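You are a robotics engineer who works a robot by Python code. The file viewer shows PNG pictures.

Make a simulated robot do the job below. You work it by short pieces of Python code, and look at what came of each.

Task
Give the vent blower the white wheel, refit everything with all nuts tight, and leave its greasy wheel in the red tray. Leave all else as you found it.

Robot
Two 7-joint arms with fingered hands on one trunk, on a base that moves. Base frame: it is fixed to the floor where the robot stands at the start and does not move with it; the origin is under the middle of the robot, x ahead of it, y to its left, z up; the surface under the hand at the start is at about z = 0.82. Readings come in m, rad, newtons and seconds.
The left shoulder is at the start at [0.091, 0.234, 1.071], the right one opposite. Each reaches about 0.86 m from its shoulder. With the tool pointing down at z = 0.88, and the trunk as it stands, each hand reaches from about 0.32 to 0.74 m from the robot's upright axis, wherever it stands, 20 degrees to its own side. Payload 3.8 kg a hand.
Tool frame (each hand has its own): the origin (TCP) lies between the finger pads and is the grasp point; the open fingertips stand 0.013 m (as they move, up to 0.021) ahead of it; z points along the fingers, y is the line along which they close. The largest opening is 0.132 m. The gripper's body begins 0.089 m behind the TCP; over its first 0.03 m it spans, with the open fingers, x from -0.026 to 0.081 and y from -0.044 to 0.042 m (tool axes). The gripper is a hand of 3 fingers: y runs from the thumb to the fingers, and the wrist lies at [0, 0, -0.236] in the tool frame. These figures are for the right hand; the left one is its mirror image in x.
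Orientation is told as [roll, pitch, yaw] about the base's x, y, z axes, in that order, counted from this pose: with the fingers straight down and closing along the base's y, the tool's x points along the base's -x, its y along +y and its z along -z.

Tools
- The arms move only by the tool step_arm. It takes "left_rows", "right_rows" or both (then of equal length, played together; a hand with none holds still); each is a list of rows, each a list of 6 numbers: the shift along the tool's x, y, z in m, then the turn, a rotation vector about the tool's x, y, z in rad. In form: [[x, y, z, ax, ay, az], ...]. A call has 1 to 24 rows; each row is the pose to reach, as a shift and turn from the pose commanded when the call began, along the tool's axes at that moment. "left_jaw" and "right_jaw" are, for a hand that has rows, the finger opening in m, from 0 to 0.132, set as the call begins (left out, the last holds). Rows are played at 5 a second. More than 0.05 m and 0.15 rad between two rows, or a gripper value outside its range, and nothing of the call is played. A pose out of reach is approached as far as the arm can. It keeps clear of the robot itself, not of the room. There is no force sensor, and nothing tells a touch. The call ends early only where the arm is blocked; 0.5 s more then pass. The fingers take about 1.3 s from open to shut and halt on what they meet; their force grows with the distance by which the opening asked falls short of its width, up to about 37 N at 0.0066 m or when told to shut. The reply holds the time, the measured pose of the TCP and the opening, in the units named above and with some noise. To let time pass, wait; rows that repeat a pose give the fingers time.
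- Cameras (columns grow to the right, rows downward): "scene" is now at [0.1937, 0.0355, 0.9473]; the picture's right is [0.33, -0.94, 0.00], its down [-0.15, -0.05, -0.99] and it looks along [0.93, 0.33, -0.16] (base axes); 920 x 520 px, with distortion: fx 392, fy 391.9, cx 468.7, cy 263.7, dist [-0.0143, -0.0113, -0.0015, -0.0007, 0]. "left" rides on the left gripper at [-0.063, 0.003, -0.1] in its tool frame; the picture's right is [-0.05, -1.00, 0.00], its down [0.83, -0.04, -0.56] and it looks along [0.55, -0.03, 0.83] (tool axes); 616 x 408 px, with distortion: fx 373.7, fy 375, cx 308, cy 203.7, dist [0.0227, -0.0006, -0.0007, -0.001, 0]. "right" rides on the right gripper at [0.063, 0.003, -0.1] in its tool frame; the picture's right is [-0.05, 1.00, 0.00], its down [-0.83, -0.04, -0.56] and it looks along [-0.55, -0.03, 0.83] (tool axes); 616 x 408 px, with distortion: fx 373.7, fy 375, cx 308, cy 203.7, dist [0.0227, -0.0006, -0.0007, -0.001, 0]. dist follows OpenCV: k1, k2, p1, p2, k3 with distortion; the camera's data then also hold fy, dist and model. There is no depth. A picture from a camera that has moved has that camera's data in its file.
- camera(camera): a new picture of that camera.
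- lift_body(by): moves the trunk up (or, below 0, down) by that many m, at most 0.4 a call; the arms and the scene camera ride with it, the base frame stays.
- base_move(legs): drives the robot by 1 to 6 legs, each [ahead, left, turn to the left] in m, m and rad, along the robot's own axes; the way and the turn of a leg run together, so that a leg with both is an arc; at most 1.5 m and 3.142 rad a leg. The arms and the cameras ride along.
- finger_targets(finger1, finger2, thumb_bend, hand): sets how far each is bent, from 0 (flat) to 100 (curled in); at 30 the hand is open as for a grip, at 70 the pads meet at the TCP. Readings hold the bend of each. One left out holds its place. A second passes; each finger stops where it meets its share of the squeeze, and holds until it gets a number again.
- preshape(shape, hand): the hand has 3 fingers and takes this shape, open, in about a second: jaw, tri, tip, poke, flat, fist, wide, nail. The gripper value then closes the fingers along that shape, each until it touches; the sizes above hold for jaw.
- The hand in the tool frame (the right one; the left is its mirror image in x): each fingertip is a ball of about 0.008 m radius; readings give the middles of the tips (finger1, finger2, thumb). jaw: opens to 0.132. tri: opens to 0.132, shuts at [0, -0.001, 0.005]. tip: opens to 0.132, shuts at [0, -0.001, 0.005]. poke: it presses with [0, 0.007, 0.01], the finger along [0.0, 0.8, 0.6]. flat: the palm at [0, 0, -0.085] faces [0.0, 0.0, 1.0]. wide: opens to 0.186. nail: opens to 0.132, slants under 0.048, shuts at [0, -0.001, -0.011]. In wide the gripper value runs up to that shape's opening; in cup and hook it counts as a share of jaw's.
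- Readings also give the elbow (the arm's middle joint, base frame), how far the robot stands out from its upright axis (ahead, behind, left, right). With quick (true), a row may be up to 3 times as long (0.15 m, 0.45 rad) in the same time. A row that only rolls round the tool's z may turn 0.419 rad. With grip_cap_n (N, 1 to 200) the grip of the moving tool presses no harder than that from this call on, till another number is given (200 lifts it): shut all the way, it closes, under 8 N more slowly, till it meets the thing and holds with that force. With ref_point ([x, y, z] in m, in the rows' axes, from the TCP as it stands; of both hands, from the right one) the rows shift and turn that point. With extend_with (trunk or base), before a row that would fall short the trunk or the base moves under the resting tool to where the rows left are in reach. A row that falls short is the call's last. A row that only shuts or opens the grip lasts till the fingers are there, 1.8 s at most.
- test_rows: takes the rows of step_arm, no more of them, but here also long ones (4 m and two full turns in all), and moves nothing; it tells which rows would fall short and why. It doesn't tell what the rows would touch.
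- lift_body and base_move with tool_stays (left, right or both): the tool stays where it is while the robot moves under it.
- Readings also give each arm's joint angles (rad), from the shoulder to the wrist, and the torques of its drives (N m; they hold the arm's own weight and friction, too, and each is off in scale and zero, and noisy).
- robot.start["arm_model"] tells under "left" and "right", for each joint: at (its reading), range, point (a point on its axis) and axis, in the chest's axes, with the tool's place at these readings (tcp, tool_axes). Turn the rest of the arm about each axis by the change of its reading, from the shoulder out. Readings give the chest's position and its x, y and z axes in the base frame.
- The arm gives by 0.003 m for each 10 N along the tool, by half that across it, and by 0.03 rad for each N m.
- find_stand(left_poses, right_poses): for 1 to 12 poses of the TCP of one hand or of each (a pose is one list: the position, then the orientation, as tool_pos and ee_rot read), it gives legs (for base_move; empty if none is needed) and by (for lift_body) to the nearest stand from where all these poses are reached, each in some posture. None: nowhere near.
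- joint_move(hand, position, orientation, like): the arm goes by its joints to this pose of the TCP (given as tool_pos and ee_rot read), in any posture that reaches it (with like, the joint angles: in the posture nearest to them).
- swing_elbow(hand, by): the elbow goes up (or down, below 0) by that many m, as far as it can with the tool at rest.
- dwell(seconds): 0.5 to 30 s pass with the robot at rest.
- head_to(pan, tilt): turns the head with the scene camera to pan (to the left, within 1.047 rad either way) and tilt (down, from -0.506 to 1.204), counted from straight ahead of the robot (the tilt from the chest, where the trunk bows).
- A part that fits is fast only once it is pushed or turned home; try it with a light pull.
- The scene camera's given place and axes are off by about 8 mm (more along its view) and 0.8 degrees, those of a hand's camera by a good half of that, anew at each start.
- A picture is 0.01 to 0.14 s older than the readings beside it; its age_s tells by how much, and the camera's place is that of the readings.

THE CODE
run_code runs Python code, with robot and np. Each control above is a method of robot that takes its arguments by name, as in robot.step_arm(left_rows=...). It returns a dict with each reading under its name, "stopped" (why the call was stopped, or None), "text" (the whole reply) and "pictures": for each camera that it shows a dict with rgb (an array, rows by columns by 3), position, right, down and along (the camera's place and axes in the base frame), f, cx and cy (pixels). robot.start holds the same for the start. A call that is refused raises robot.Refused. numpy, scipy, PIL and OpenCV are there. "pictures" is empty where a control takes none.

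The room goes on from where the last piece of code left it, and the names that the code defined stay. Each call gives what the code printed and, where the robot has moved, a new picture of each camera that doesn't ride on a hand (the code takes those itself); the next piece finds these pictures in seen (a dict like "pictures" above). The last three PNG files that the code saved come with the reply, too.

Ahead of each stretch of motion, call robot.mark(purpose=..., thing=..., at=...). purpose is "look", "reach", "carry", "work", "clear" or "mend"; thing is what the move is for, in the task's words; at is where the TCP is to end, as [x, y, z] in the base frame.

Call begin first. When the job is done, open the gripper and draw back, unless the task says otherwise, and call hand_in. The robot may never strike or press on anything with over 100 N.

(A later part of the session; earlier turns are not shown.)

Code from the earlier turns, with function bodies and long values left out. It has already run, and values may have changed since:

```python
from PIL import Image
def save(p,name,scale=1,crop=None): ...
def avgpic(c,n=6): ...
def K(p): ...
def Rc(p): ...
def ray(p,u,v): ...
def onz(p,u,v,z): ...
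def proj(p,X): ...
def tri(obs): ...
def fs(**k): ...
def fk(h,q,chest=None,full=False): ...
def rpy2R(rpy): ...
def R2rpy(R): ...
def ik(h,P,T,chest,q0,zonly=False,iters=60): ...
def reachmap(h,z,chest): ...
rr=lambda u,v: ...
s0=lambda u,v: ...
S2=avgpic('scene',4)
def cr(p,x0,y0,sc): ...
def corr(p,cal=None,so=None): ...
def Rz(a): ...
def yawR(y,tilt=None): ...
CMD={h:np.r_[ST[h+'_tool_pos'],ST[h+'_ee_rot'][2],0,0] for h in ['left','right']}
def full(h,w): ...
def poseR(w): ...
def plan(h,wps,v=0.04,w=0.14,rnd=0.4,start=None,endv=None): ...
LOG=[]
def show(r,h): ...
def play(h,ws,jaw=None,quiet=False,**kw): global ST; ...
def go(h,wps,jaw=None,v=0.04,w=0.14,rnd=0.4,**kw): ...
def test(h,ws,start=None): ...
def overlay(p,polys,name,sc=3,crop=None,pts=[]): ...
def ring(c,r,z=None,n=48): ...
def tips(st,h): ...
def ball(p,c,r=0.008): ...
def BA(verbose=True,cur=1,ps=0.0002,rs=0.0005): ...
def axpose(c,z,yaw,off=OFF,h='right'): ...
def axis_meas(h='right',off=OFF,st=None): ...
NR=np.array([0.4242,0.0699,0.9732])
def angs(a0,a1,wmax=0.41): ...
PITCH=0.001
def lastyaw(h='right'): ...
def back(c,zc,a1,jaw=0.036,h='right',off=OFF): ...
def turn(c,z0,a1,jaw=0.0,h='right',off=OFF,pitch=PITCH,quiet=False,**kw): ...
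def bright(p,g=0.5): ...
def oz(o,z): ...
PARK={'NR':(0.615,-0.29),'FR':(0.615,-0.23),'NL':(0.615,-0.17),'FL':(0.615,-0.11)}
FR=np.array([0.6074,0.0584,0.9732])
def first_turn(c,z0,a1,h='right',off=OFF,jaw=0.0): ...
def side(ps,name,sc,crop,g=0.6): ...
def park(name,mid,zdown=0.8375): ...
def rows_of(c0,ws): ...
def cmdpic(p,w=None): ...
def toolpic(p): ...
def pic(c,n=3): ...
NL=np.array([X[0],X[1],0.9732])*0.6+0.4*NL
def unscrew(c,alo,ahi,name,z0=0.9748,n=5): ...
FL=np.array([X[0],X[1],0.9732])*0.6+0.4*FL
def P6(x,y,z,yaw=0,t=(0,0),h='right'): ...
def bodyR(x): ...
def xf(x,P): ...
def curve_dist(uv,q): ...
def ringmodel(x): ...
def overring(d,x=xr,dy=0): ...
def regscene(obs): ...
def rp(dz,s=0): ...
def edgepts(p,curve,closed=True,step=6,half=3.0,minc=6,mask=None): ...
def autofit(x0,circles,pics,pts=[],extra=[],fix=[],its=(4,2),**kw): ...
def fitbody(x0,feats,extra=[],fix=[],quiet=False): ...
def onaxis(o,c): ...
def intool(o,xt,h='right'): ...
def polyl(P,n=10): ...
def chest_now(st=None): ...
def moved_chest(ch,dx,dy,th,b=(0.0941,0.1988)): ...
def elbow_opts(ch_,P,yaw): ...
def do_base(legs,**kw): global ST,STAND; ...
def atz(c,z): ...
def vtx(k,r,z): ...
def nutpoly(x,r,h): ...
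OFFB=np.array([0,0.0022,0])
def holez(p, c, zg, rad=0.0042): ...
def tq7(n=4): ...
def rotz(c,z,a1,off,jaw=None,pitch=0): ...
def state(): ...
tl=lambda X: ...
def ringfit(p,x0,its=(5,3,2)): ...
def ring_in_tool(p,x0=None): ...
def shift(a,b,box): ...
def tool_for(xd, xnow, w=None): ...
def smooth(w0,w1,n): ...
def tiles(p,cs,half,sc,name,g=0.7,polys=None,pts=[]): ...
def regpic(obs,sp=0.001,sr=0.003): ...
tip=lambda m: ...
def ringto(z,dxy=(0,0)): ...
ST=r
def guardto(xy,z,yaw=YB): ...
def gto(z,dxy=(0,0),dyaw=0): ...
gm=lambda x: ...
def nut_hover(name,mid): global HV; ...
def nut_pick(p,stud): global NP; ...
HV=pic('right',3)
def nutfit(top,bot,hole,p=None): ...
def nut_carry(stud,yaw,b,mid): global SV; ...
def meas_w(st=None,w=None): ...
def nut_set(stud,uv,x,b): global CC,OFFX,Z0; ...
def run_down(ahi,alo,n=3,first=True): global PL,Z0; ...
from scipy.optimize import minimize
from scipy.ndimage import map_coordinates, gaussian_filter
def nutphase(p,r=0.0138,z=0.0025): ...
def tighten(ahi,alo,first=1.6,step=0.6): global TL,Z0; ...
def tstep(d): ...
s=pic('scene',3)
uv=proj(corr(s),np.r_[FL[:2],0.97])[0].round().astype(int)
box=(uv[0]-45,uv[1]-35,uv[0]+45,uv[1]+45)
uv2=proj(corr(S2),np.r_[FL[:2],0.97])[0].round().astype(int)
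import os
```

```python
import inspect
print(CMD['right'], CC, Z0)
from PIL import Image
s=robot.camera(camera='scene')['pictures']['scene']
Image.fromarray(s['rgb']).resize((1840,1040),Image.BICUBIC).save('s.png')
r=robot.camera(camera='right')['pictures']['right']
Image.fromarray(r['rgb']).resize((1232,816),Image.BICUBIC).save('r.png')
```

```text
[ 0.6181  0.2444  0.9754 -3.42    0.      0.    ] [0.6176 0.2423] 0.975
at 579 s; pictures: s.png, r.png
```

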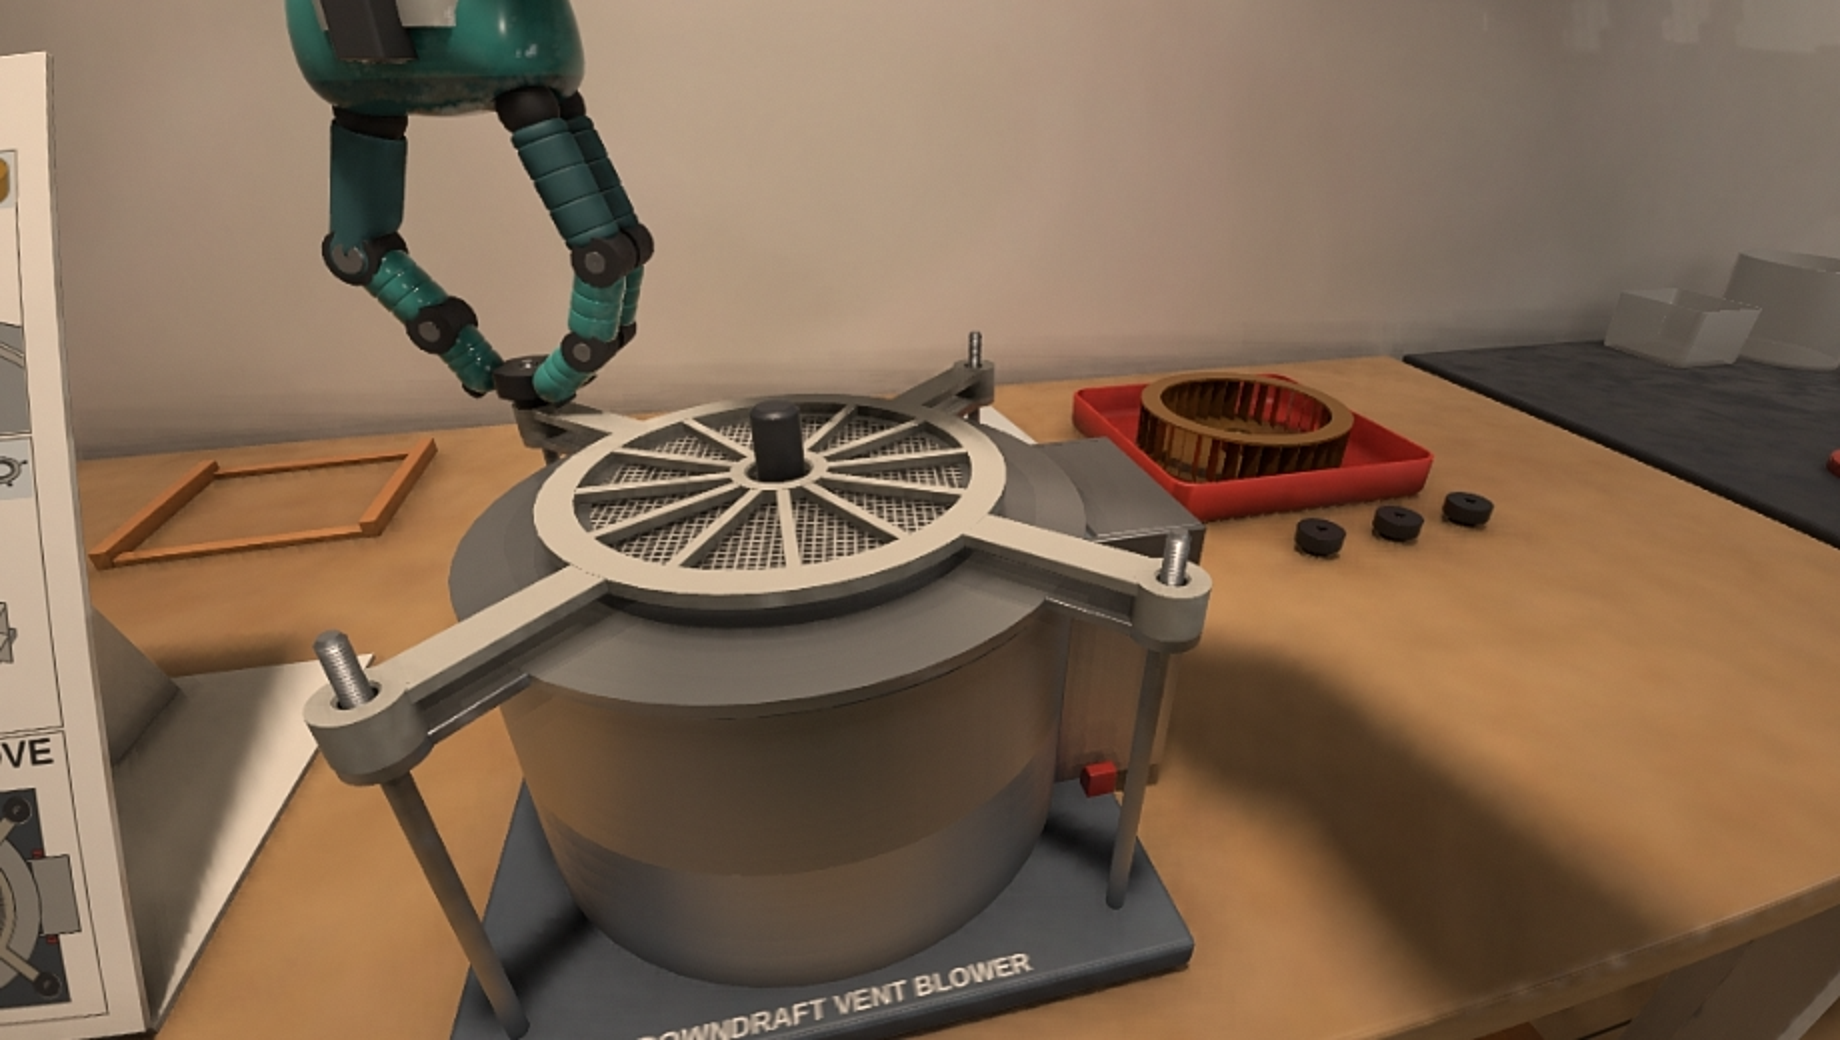

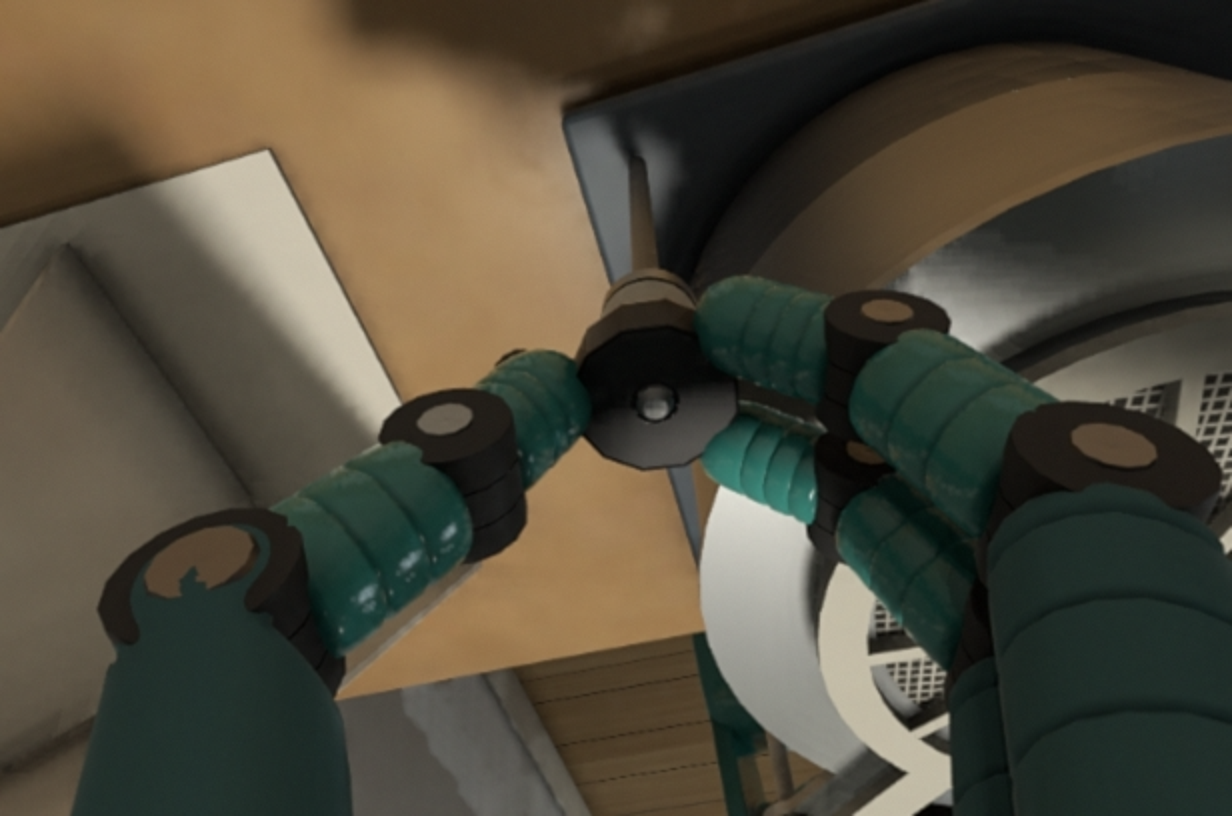

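```python
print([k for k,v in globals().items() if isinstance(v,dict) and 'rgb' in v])
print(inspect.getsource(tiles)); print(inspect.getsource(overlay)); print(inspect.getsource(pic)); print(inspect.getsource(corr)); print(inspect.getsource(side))
SA=pic('scene',5)
ims=[]
for st in (NL,NR,FR):
    uv=proj(corr(SA),np.r_[st[:2],0.957])[0].round().astype(int)
    overlay(bright(SA,0.8),[ring(st,0.0095,0.957),ring(st,0.002,0.9732),ring(st,0.0095,0.944)],'t.png',7,(uv[0]-45,uv[1]-50,uv[0]+45,uv[1]+50))
    ims.append(np.array(Image.open('t.png')))
Image.fromarray(np.hstack(ims)).save('t.png')
for r in LOG[-14:]: print(r['time'] if 'time' in r else '', np.round(r['right_ee_rot'],2), np.round(r['right_tool_pos'],4), r['right_joint torques'][6], r['right_finger_gap'])
```

```text
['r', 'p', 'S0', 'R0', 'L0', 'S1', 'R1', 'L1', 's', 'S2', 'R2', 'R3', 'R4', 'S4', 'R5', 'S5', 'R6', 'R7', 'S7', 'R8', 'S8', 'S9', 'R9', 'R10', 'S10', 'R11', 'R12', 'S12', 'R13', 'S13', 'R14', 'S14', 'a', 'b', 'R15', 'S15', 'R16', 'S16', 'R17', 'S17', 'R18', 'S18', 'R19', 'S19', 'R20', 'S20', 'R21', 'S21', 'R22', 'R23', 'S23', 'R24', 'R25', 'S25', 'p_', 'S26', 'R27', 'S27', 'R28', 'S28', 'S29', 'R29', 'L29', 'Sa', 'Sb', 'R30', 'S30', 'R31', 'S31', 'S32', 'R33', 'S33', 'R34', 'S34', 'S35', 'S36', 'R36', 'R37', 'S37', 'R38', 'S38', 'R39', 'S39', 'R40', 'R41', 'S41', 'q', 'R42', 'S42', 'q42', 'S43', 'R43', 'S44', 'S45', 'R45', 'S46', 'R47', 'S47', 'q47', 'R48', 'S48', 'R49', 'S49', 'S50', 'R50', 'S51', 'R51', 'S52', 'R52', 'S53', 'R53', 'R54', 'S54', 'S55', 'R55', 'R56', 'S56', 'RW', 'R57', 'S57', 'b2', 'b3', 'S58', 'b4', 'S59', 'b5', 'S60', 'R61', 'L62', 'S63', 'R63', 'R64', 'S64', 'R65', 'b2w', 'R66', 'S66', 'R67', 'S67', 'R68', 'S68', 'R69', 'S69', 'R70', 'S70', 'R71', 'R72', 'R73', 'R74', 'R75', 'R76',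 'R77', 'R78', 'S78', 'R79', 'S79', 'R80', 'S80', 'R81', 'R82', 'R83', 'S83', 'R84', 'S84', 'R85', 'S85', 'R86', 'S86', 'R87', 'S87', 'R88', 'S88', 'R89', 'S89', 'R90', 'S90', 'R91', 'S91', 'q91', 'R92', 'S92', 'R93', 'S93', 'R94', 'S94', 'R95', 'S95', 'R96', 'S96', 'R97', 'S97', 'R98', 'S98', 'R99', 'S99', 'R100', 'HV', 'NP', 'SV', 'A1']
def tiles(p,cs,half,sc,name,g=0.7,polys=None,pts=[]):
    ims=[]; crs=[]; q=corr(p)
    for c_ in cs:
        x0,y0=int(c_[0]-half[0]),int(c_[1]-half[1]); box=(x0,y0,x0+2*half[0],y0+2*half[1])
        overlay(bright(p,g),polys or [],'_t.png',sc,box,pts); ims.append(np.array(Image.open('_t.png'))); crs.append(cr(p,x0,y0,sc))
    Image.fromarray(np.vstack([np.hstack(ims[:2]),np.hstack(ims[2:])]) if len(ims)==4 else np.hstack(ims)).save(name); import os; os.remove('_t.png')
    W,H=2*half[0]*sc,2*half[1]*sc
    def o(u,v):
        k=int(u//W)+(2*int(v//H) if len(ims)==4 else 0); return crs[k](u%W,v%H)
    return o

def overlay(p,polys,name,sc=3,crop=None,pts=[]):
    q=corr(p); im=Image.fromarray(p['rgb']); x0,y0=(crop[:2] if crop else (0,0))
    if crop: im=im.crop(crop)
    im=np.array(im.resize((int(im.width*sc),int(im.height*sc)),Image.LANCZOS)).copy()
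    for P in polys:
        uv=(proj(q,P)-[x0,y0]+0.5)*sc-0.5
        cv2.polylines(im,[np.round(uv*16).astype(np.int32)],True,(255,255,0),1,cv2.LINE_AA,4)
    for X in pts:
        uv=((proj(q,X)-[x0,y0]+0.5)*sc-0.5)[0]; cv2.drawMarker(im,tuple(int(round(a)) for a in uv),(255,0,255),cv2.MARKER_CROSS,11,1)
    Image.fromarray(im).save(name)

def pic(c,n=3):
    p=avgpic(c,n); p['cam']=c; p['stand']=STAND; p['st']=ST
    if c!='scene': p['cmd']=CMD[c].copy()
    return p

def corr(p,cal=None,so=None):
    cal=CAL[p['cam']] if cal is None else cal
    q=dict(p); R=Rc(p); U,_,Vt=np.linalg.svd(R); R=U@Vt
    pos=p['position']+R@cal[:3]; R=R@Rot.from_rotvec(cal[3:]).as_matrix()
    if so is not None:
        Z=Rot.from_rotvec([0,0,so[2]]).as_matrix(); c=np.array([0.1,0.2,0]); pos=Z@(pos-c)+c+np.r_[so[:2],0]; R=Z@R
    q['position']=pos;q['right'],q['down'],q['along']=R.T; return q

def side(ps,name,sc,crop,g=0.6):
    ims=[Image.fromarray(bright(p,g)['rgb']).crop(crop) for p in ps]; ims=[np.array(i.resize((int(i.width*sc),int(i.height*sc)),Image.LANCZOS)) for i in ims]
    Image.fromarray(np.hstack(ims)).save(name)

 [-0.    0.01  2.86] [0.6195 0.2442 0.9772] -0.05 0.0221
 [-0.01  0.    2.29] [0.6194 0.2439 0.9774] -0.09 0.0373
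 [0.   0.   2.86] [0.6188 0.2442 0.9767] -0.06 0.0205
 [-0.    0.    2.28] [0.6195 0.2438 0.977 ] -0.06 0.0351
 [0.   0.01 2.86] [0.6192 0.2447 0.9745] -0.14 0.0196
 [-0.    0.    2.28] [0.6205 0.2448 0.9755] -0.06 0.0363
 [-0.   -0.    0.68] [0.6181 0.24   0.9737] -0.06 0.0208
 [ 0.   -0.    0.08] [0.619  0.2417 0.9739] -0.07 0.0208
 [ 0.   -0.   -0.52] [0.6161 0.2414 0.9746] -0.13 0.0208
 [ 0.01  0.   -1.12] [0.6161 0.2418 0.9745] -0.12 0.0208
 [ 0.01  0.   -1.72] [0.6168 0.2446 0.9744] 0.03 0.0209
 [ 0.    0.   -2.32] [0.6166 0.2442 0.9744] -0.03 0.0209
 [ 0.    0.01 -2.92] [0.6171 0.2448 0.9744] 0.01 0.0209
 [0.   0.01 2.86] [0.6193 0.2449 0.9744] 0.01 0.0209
at 579 s; pictures: t.png
```

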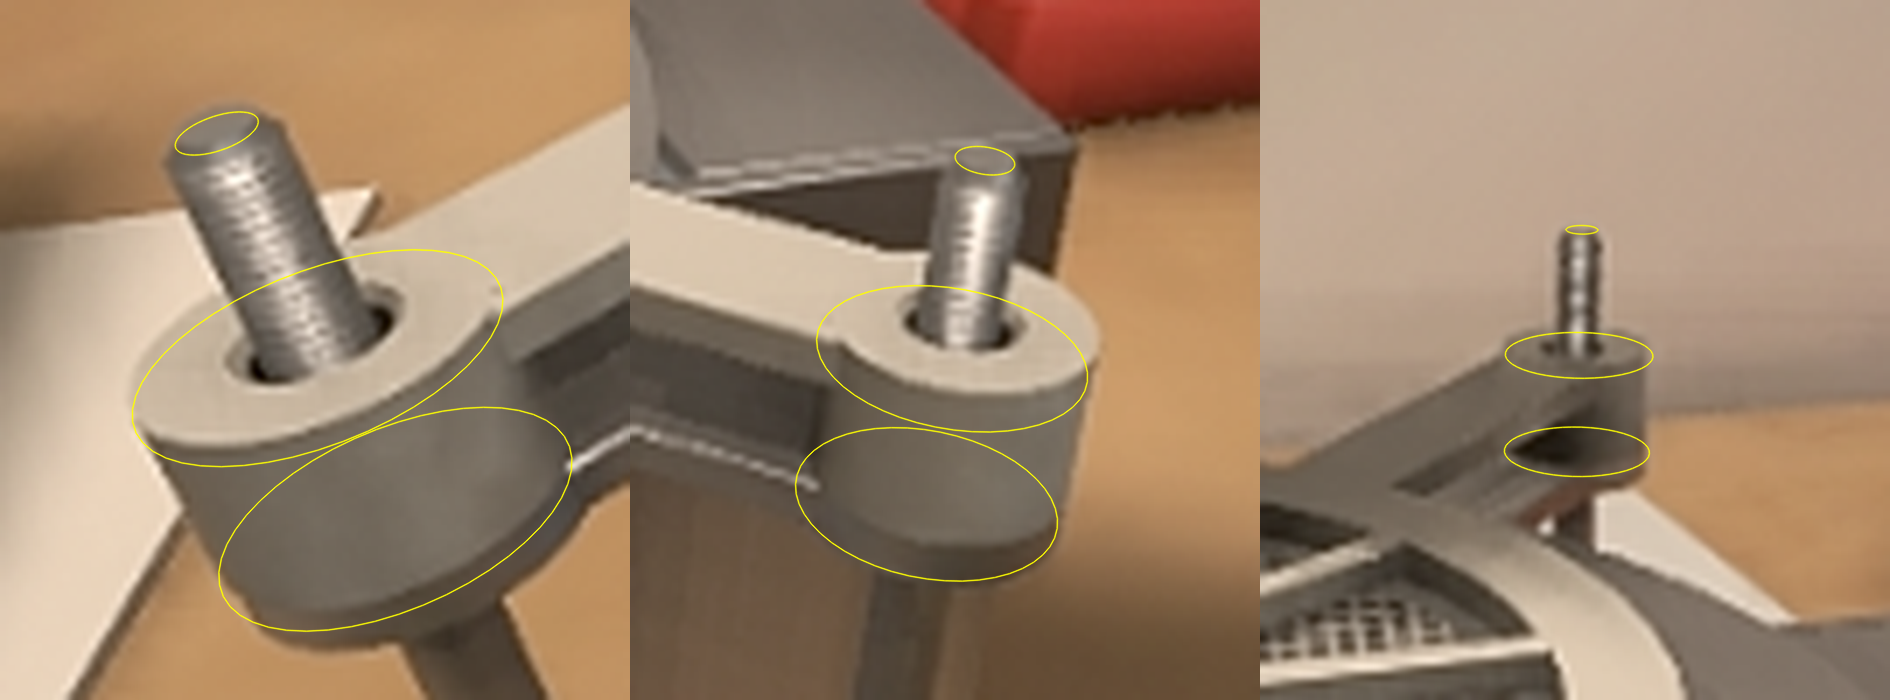

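```python
robot.mark(purpose='mend',thing='black nut',at=[CC[0],CC[1],0.975])
rotz(CC,Z0,-1.5,OFFB,pitch=PITCH); state()
def bosses(name='t.png',studs=None,z=0.957,nuts=()):
    global SA
    SA=pic('scene',5); ims=[]
    for st in (studs or (NL,NR,FR,FL)):
        uv=proj(corr(SA),np.r_[st[:2],0.957])[0].round().astype(int)
        overlay(bright(SA,0.7),[ring(st,0.0095,0.957),ring(st,0.002,0.9732),ring(st,0.0095,0.944)]+([ring(st,0.0138,0.972)] if any(st is n for n in nuts) else []),name,5,(uv[0]-47,uv[1]-55,uv[0]+47,uv[1]+50))
        ims.append(np.array(Image.open(name)))
    Image.fromarray(np.hstack(ims)).save(name)
bosses()
```

```text
yaw cmd -1.50 lag -0.002 tq7 -0.13 gap 0.0210 z 0.9751 [20.75, 2.99, 7.64, 0.99, 0.69, -0.09, -0.13]
at 580 s; pictures: scene, t.png
```

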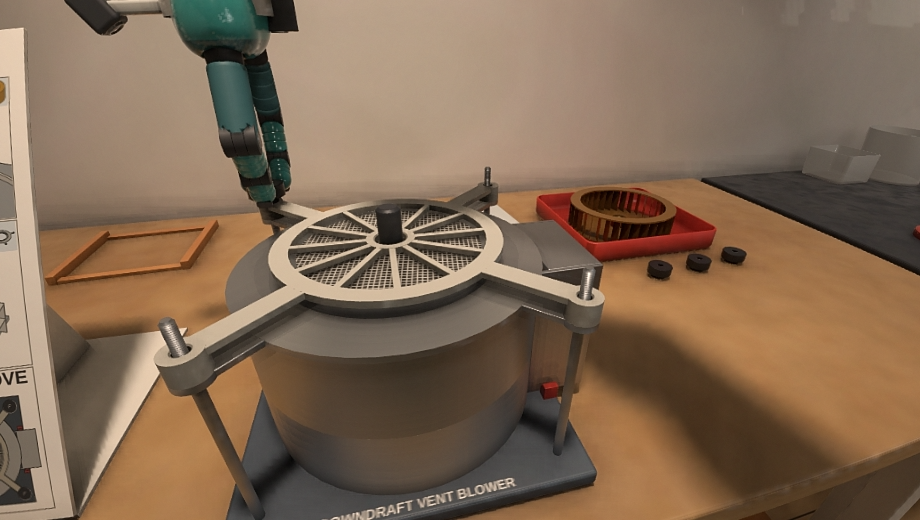

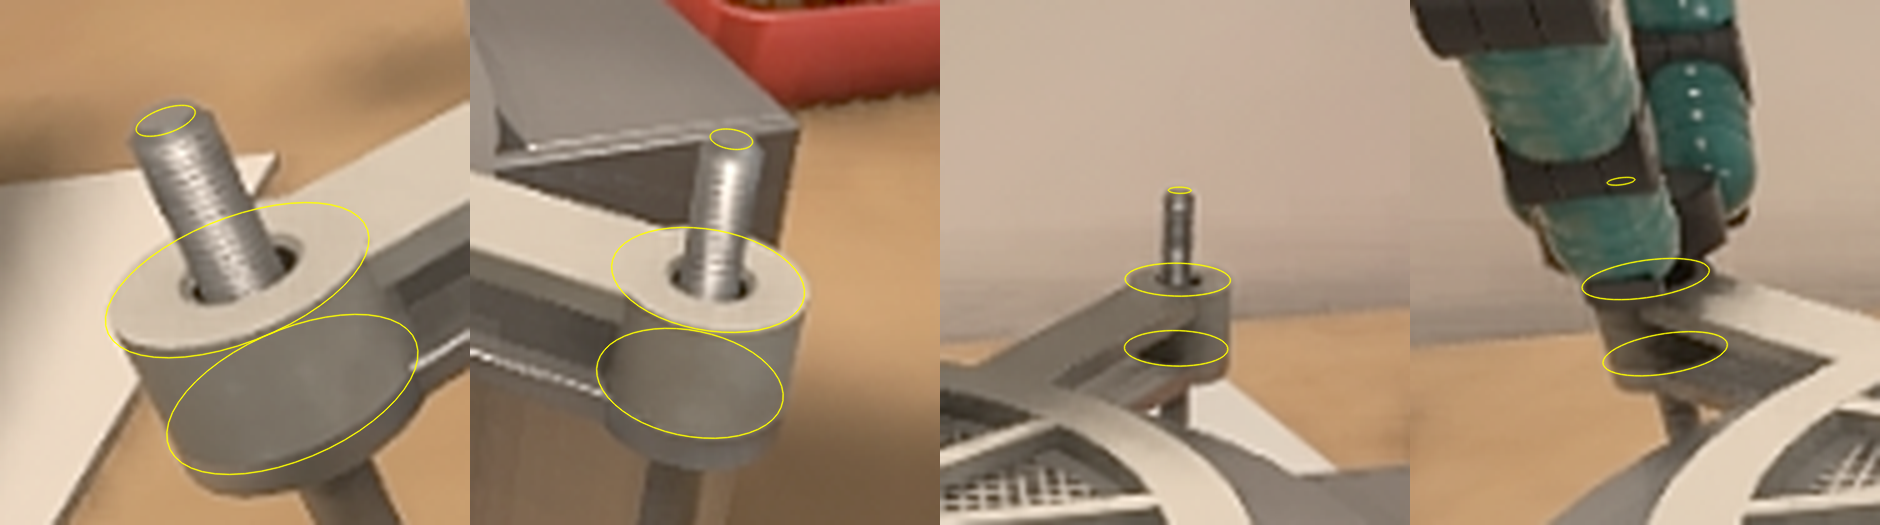

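```python
robot.mark(purpose='clear',thing='black nut',at=[CC[0],CC[1],1.005])
c=CMD['right'].copy()
play('right',[c,c+[0,0,.008,0,0,0],c+[0,0,.03,0,0,0]],jaw=0.036)
nut_hover('NR',[[0.615,0.21,1.04,-1.3],[0.612,-0.05,1.04,-0.4],[0.613,-0.25,0.99,0.2]])
```

```text
t 582.3 right [0.6141 0.2413 1.0058] [0.007, 0.003, -1.5] err mm [-1.2 -0.8  0.1] rot [ 0.003 -0.007 -0.   ] gap 0.0372 q [1.676, 0.305, -1.052, 1.047, 1.428, -1.74, 0.99] tq [18.65, 3.29, 6.22, 0.6, 0.03, 0.18, -0.09]  
t 586.9 right [ 0.618  -0.29    0.8686] [0.0, -0.007, 0.301] err mm [2.6 1.7 0.2] rot [ 0.002 -0.007  0.001] gap 0.0372 q [1.098, 1.196, -1.0, 1.08, 1.513, -1.428, -1.77] tq [13.93, 8.21, 6.37, -0.12, -0.01, 0.24, -0.05]
at 587 s; pictures: scene, r.png
```

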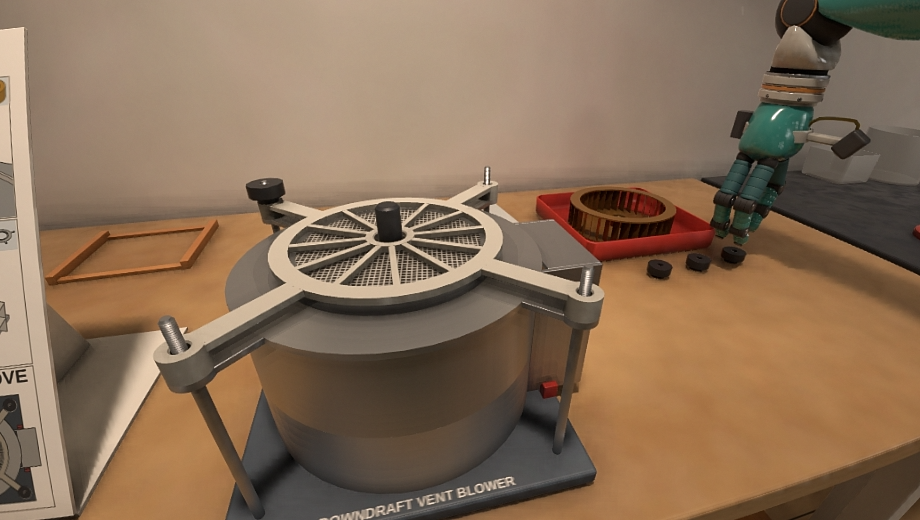

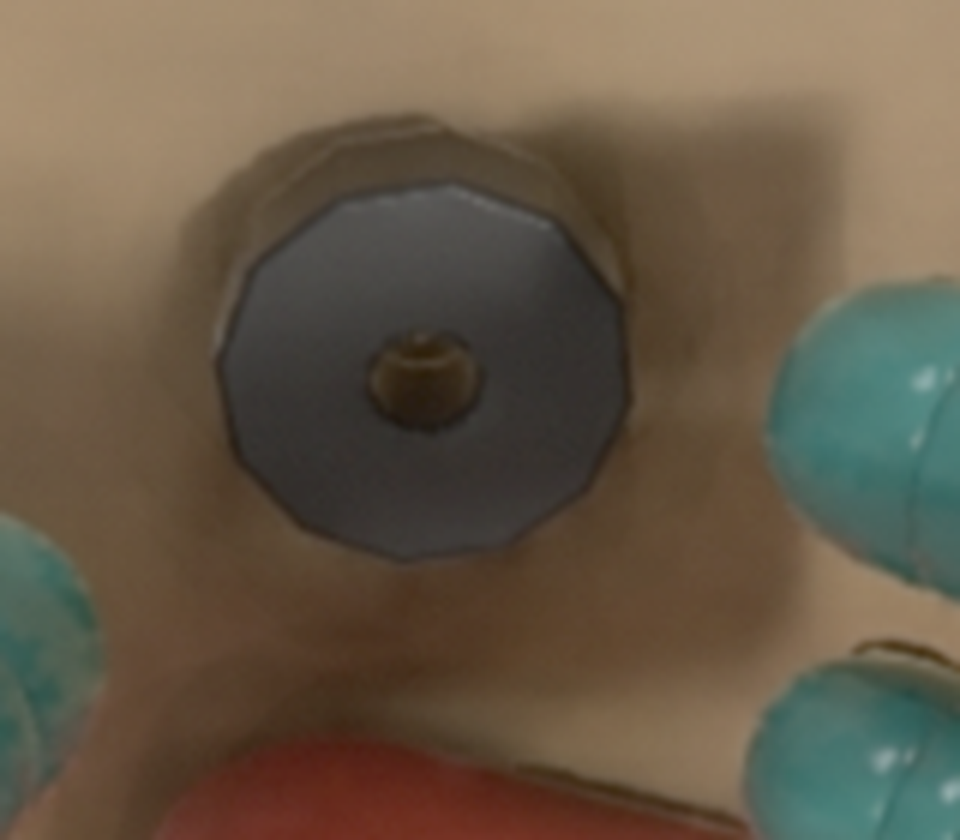

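```python
p=oz(cr(cmdpic(HV),250,90,6)(425,381),0.8335); print(p)
assert np.linalg.norm(p[:2]-np.array(PARK['NR'][:2]))<0.008
nut_pick(p,NR)
```

```text
[ 0.6144 -0.2912  0.8335]
t 588.1 right [ 0.6172 -0.2928  0.8366] [0.0, -0.007, 0.298] err mm [2.3 0.5 0.4] rot [ 0.002 -0.007 -0.002] gap 0.0372 q [1.056, 1.157, -1.004, 1.038, 1.497, -1.374, -1.791] tq [14.49, 8.81, 6.49, 0.21, 0.04, 0.18, -0.1]  
t 589.4 right [ 0.6173 -0.2926  0.8369] [0.0, -0.007, 0.301] err mm [2.4 0.7 0.7] rot [ 0.002 -0.007  0.001] gap 0.0215 q [1.056, 1.159, -1.004, 1.04, 1.497, -1.375, -1.791] tq [14.47, 8.99, 6.51, -0.03, 0.07, 0.25, -0.08]  
t 590.5 right [ 0.616  -0.2925  0.8566] [0.0, -0.007, 0.301] err mm [1.1 0.8 0.4] rot [ 0.002 -0.007  0.001] gap 0.0203 q [1.073, 1.185, -0.99, 1.072, 1.503, -1.41, -1.777] tq [14.47, 8.68, 6.58, -0.63, 0.14, 0.19, -0.16]  
[[0.0118, 0.0174, 0.005], [-0.0125, 0.0188, 0.0057], [-0.0004, -0.017, 0.0031]]
at 590 s; pictures: scene, r.png
```

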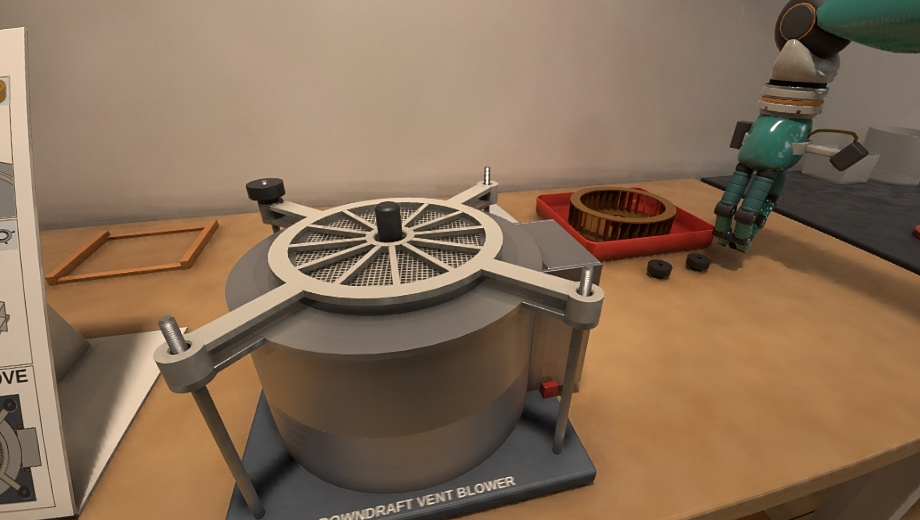

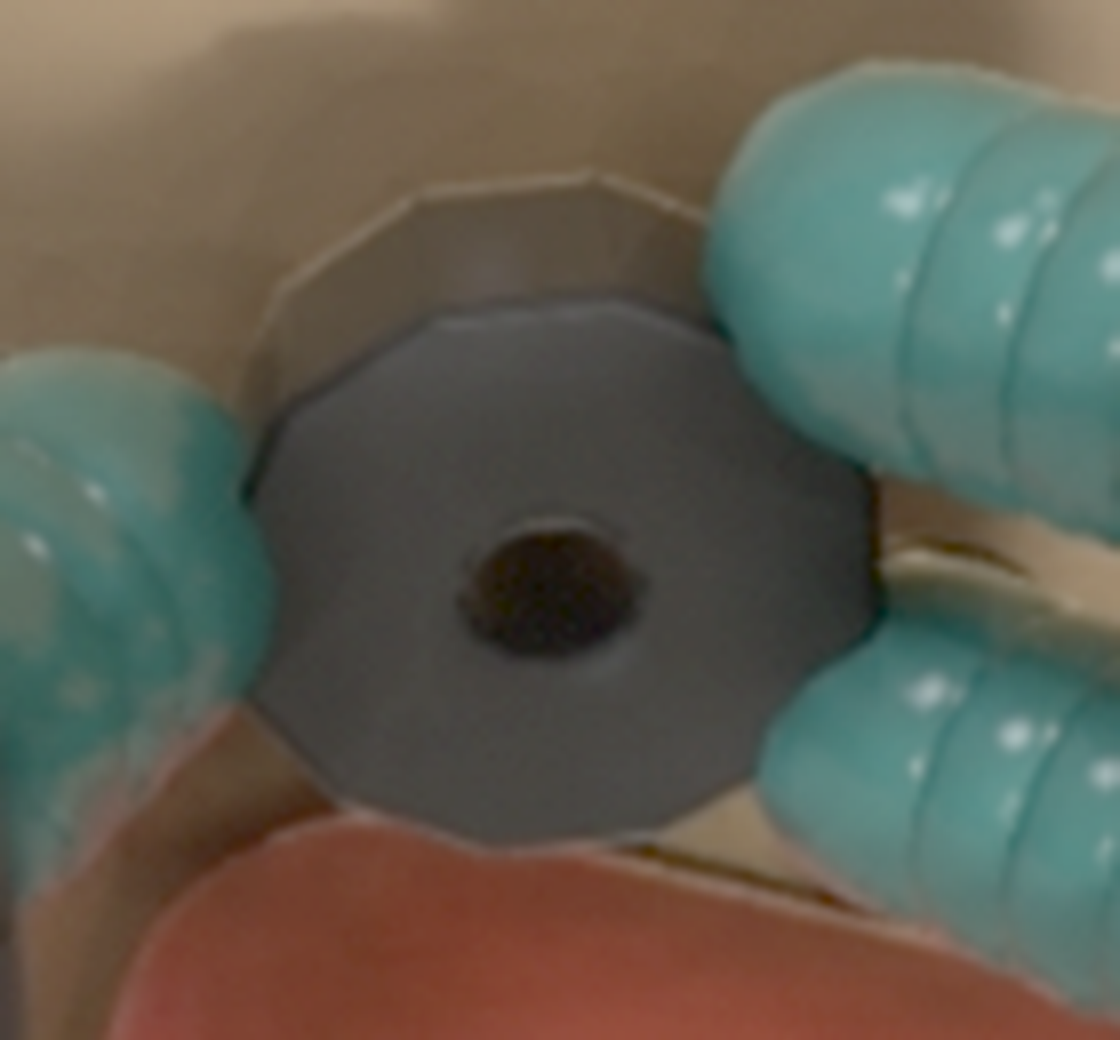

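```python
xN,bN=nutfit({0:(607,298),11:(437,318),10:(290,410),6:(497,852),7:(335,800),3:(880,615)},{0:(593,177),11:(420,198),10:(277,298)},(551,598))
print(xN)
assert abs(xN[3])<0.12 and abs(xN[4])<0.12
nut_carry(NR,2.75,bN,[[0.53,-0.13,1.04,1.8]])
```

```text
pose [-0.0016  0.0028  0.0024  0.0719  0.0538  0.2168] {} med 0.23 max 2.0
bottom centre in tool [-0.0008  0.0017  0.0173]
[-0.0016  0.0028  0.0024  0.0719  0.0538  0.2168]
every row is in reach
right fingertips at the last pose, as now bent (base frame): [[0.43, 0.051, 0.97], [0.407, 0.059, 0.969], [0.432, 0.087, 0.972]]
t 594.7 right [0.4246 0.0718 1.0294] [0.0, 0.009, 2.746] err mm [-0.9  0.6 -2.2] rot [-0.003 -0.008 -0.004] gap 0.0201 q [1.464, 0.977, -0.927, 2.222, 1.723, -1.78, -2.754] tq [14.23, 3.3, 7.11, -1.05, 0.1, 0.29, -0.09]  
[5.76, -0.175]
at 595 s; pictures: scene, r.png
```

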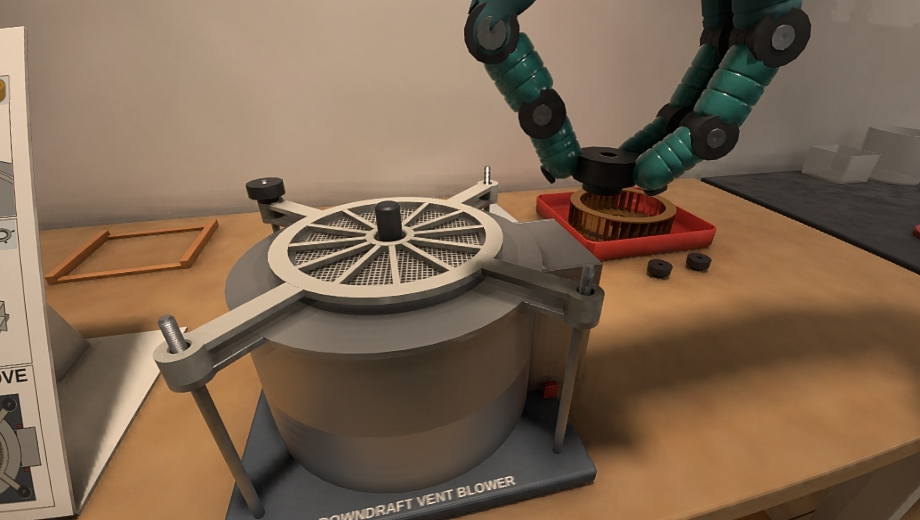

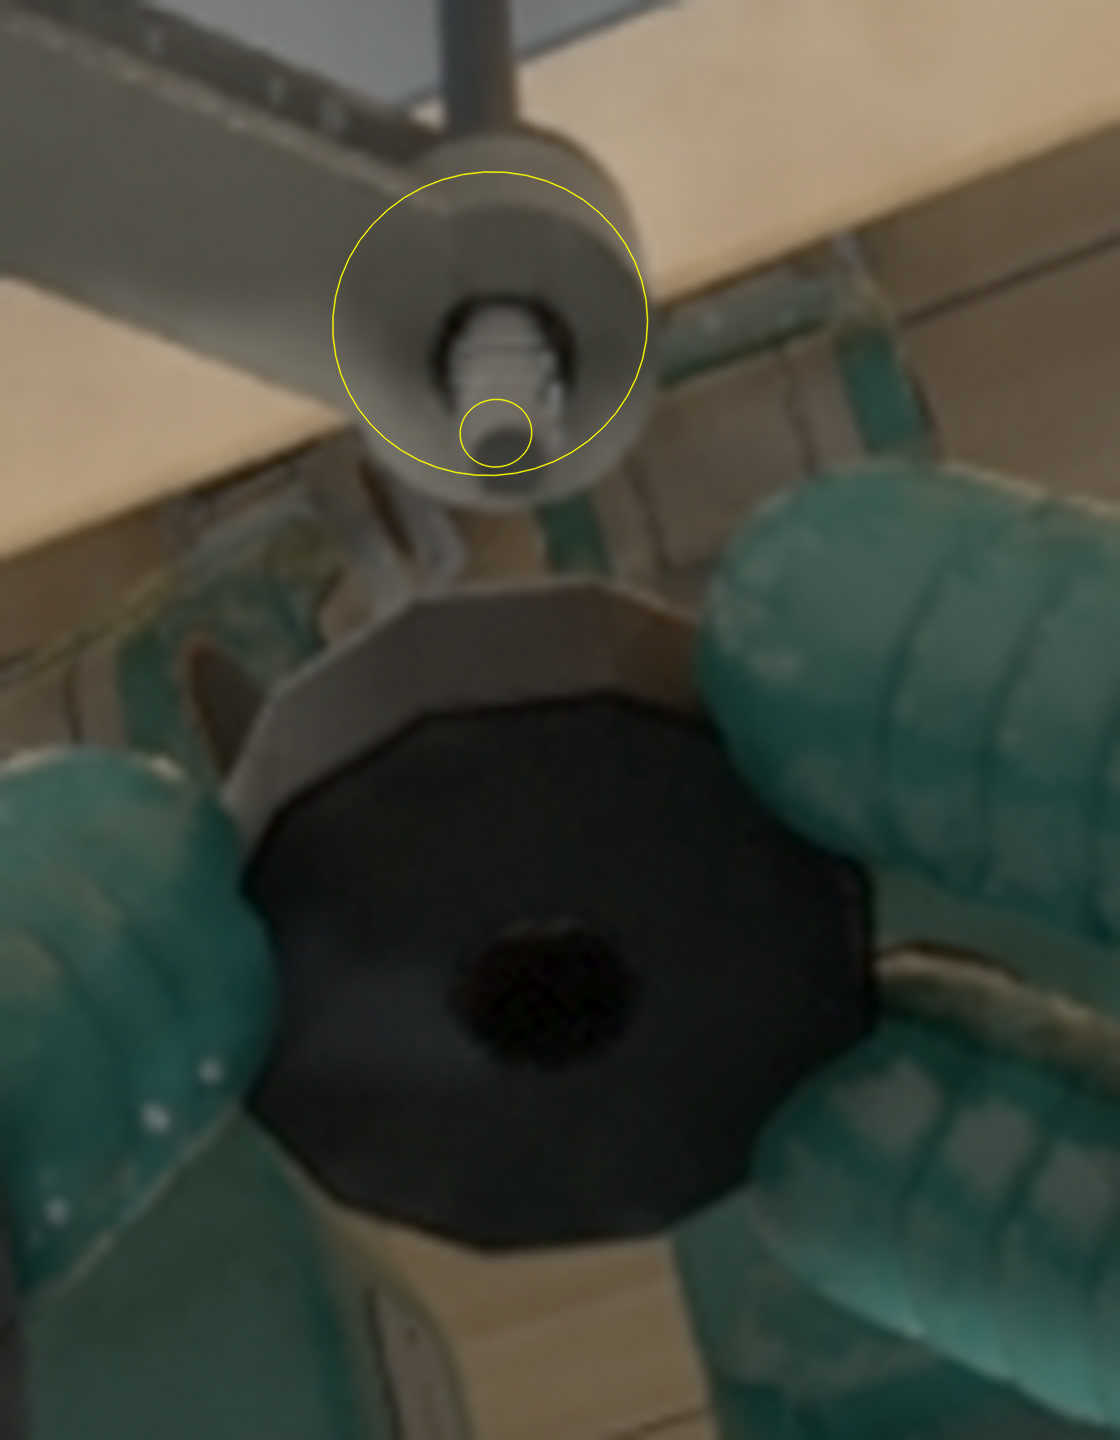

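```python
s=pic('scene',5); w=meas_w(); print(w)
def nutpolys(x,w):
    th=np.arange(13)*np.pi/6; out=[]
    for r_,z_ in ((0.0138,0),(0.0138,0.009),(0.008,0.015),(0.003,0)):
        P=xf(x,np.c_[r_*np.cos(th),r_*np.sin(th),np.full(13,z_)]); out.append(w[:3]+P@poseR(w).T)
    return out
P=nutpolys(xN,w); uv=proj(corr(s),P[0].mean(0))[0].round().astype(int)
overlay(bright(s,0.5),P,'s.png',10,(uv[0]-70,uv[1]-40,uv[0]+70,uv[1]+60))
```

```text
[ 0.4255  0.0712  1.0316  2.746  -0.0035 -0.0083]
at 595 s; pictures: s.png
```

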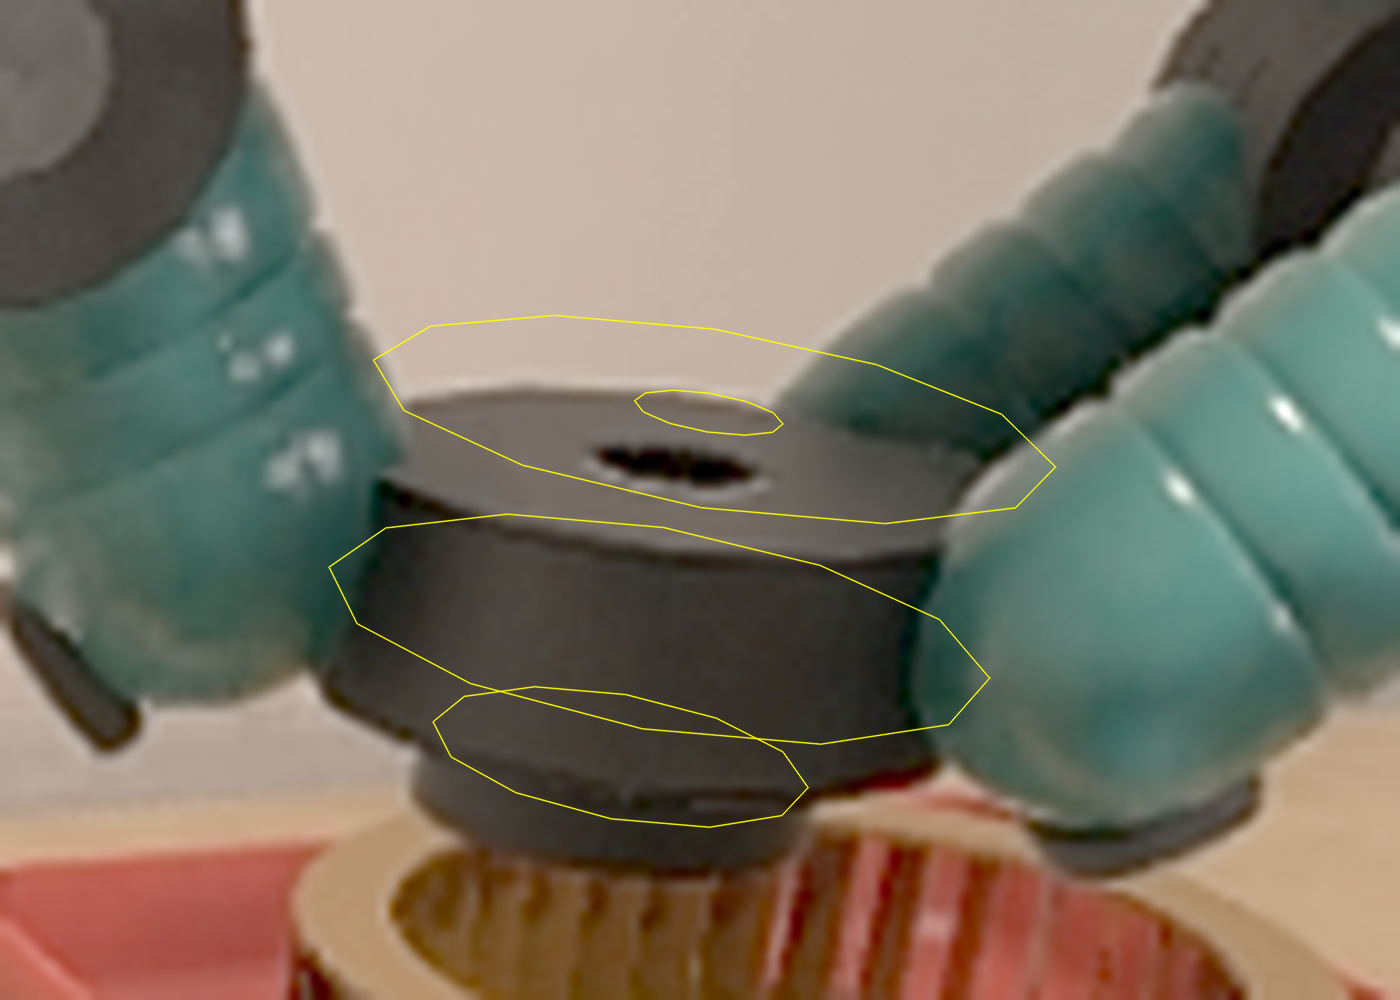

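```python
o=cr(s,uv[0]-70,uv[1]-40,10); hp=oz(o(677,466),1.0266); print(hp, nutpolys(xN,w)[3].mean(0))
q=corr(s); ray=hp-q['position']; ray/=np.linalg.norm(ray); c0=nutpolys(xN,w)[3][:12].mean(0); hp=q['position']+ray*((c0-q['position'])@ray); print(hp)
ims=[]
for f in (0,1):
    x=xN.copy(); x[3:5]*=f; P=[p_+hp-c0 for p_ in nutpolys(x,w)]
    overlay(bright(s,0.5),P,'s.png',10,(uv[0]-45,uv[1]-20,uv[0]+45,uv[1]+55)); ims.append(np.array(Image.open('s.png')))
Image.fromarray(np.hstack(ims)).save('s.png')
```

```text
[0.4244 0.0692 1.0266] [0.4231 0.0691 1.0292]
[0.4231 0.0702 1.027 ]
at 595 s; pictures: s.png
```

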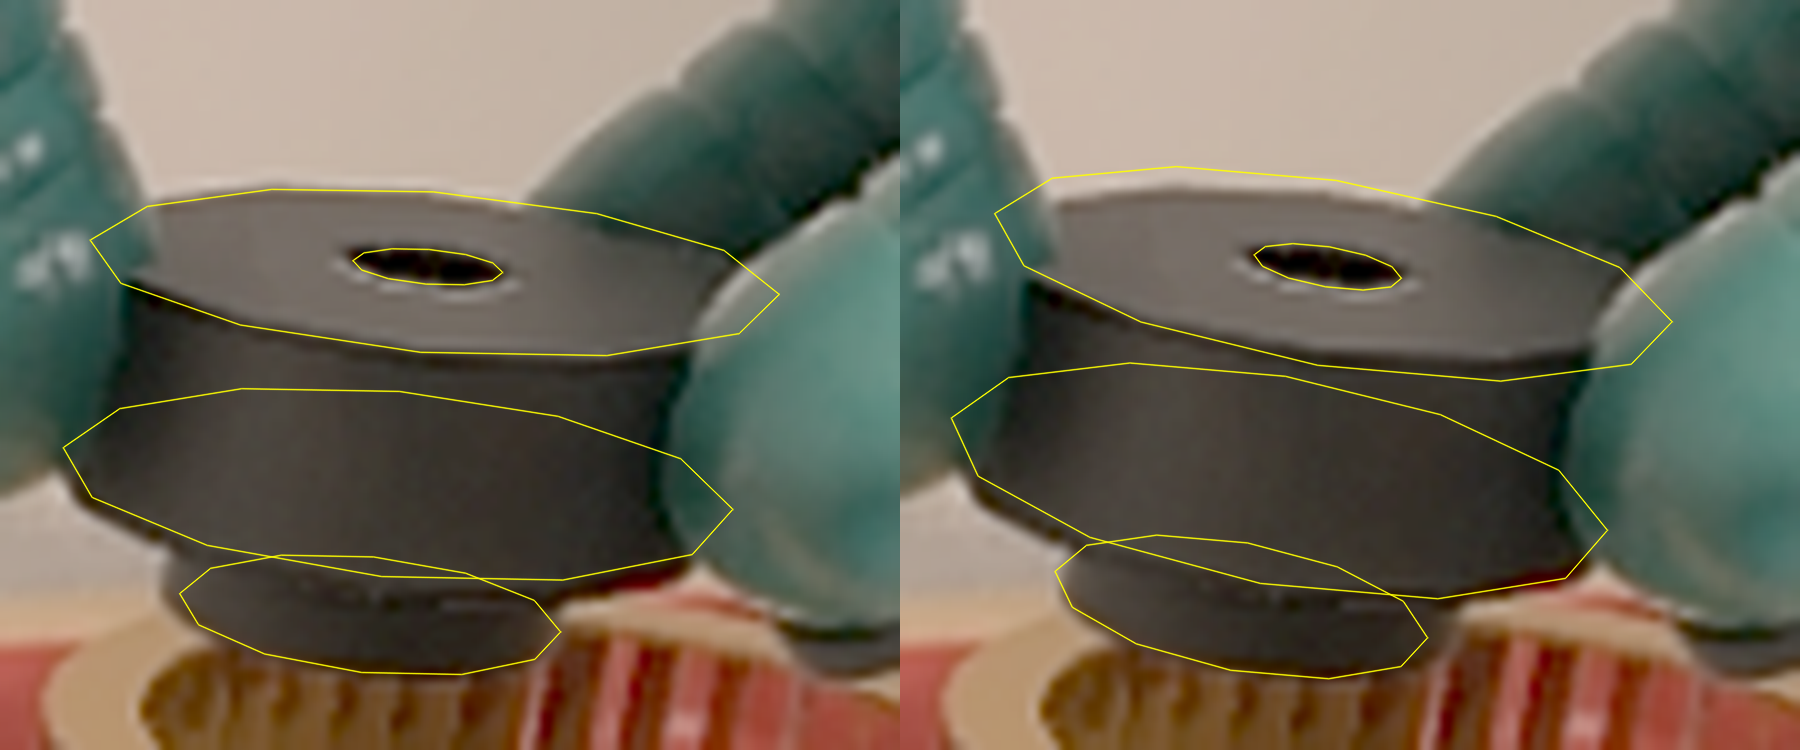

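```python
def nutfit(top,bot,hole,p=None):
    o=cr(toolpic(NP if p is None else p),260,130,8); r=0.0138
    F=[(o(*uv),vtx(k,r,0)) for k,uv in top.items()]+[(o(*uv),vtx(k,r,0.010)) for k,uv in bot.items()]+[(o(*hole),('p',0,0,0))]
    x=fitbody([0,0.002,0.002,0,0,0],F); x[3:5]*=0.3; b=xf(x,[0,0,0.015])[0]; print('bottom centre in tool',b); return x,b
xN,bN=nutfit({0:(607,298),11:(437,318),10:(290,410),6:(497,852),7:(335,800),3:(880,615)},{0:(593,177),11:(420,198),10:(277,298)},(551,598))
A1=nut_set(NR,(511,461),xN,bN)
```

```text
pose [-0.0026  0.0028  0.0038  0.0615  0.0266  0.2106] {} med 0.27 max 1.5
bottom centre in tool [-0.0025  0.0025  0.0188]
Traceback (most recent call last):
  File "code157", line 7, in <module>
    A1=nut_set(NR,(511,461),xN,bN)
  File "code145", line 6, in nut_set
    w=meas_w(); t=oz(cr(cmdpic(SV,w),260,80,8)(*uv),0.9732); yaw=CMD['right'][3]
                  ~~^^^^^^^^^^^^^^^^^^^^^^^^^^^^^^^^^^^^^^^
  File "code23", line 2, in oz
    def oz(o,z): return onz(corr(o[0]),o[1],o[2],z)
                        ~~~^^^^^^^^^^^^^^^^^^^^^^^^
  File "code2", line 16, in onz
    o,d=ray(p,u,v); return o+d*(z-o[2])/d[2]
        ~~~^^^^^^^
TypeError: 'numpy.ndarray' object is not callable
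at 595 s; pictures: none, as the robot has not moved
```

```python
import linecache, ast
src=''.join(linecache.getlines('code2')); t_=ast.parse(src)
for n_ in t_.body:
    if isinstance(n_,ast.FunctionDef) and n_.name=='ray': exec(ast.get_source_segment(src,n_),globals()); print(ast.get_source_segment(src,n_))
xN[:3]=[-0.0019,0.0028,0.0028]; bN=xf(xN,[0,0,0.015])[0]; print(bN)
A1=nut_set(NR,(511,461),xN,bN)
```

```text
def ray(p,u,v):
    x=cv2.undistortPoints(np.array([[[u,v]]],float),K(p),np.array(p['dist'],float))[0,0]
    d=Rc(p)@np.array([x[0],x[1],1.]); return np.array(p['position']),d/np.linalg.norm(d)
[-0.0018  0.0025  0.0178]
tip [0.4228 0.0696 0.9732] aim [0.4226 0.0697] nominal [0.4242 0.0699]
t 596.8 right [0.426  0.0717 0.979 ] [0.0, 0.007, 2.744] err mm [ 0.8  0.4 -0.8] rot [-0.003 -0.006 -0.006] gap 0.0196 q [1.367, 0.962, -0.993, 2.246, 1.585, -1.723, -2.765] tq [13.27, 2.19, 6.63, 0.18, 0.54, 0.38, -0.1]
at 597 s; pictures: scene, r.png, s.png
```

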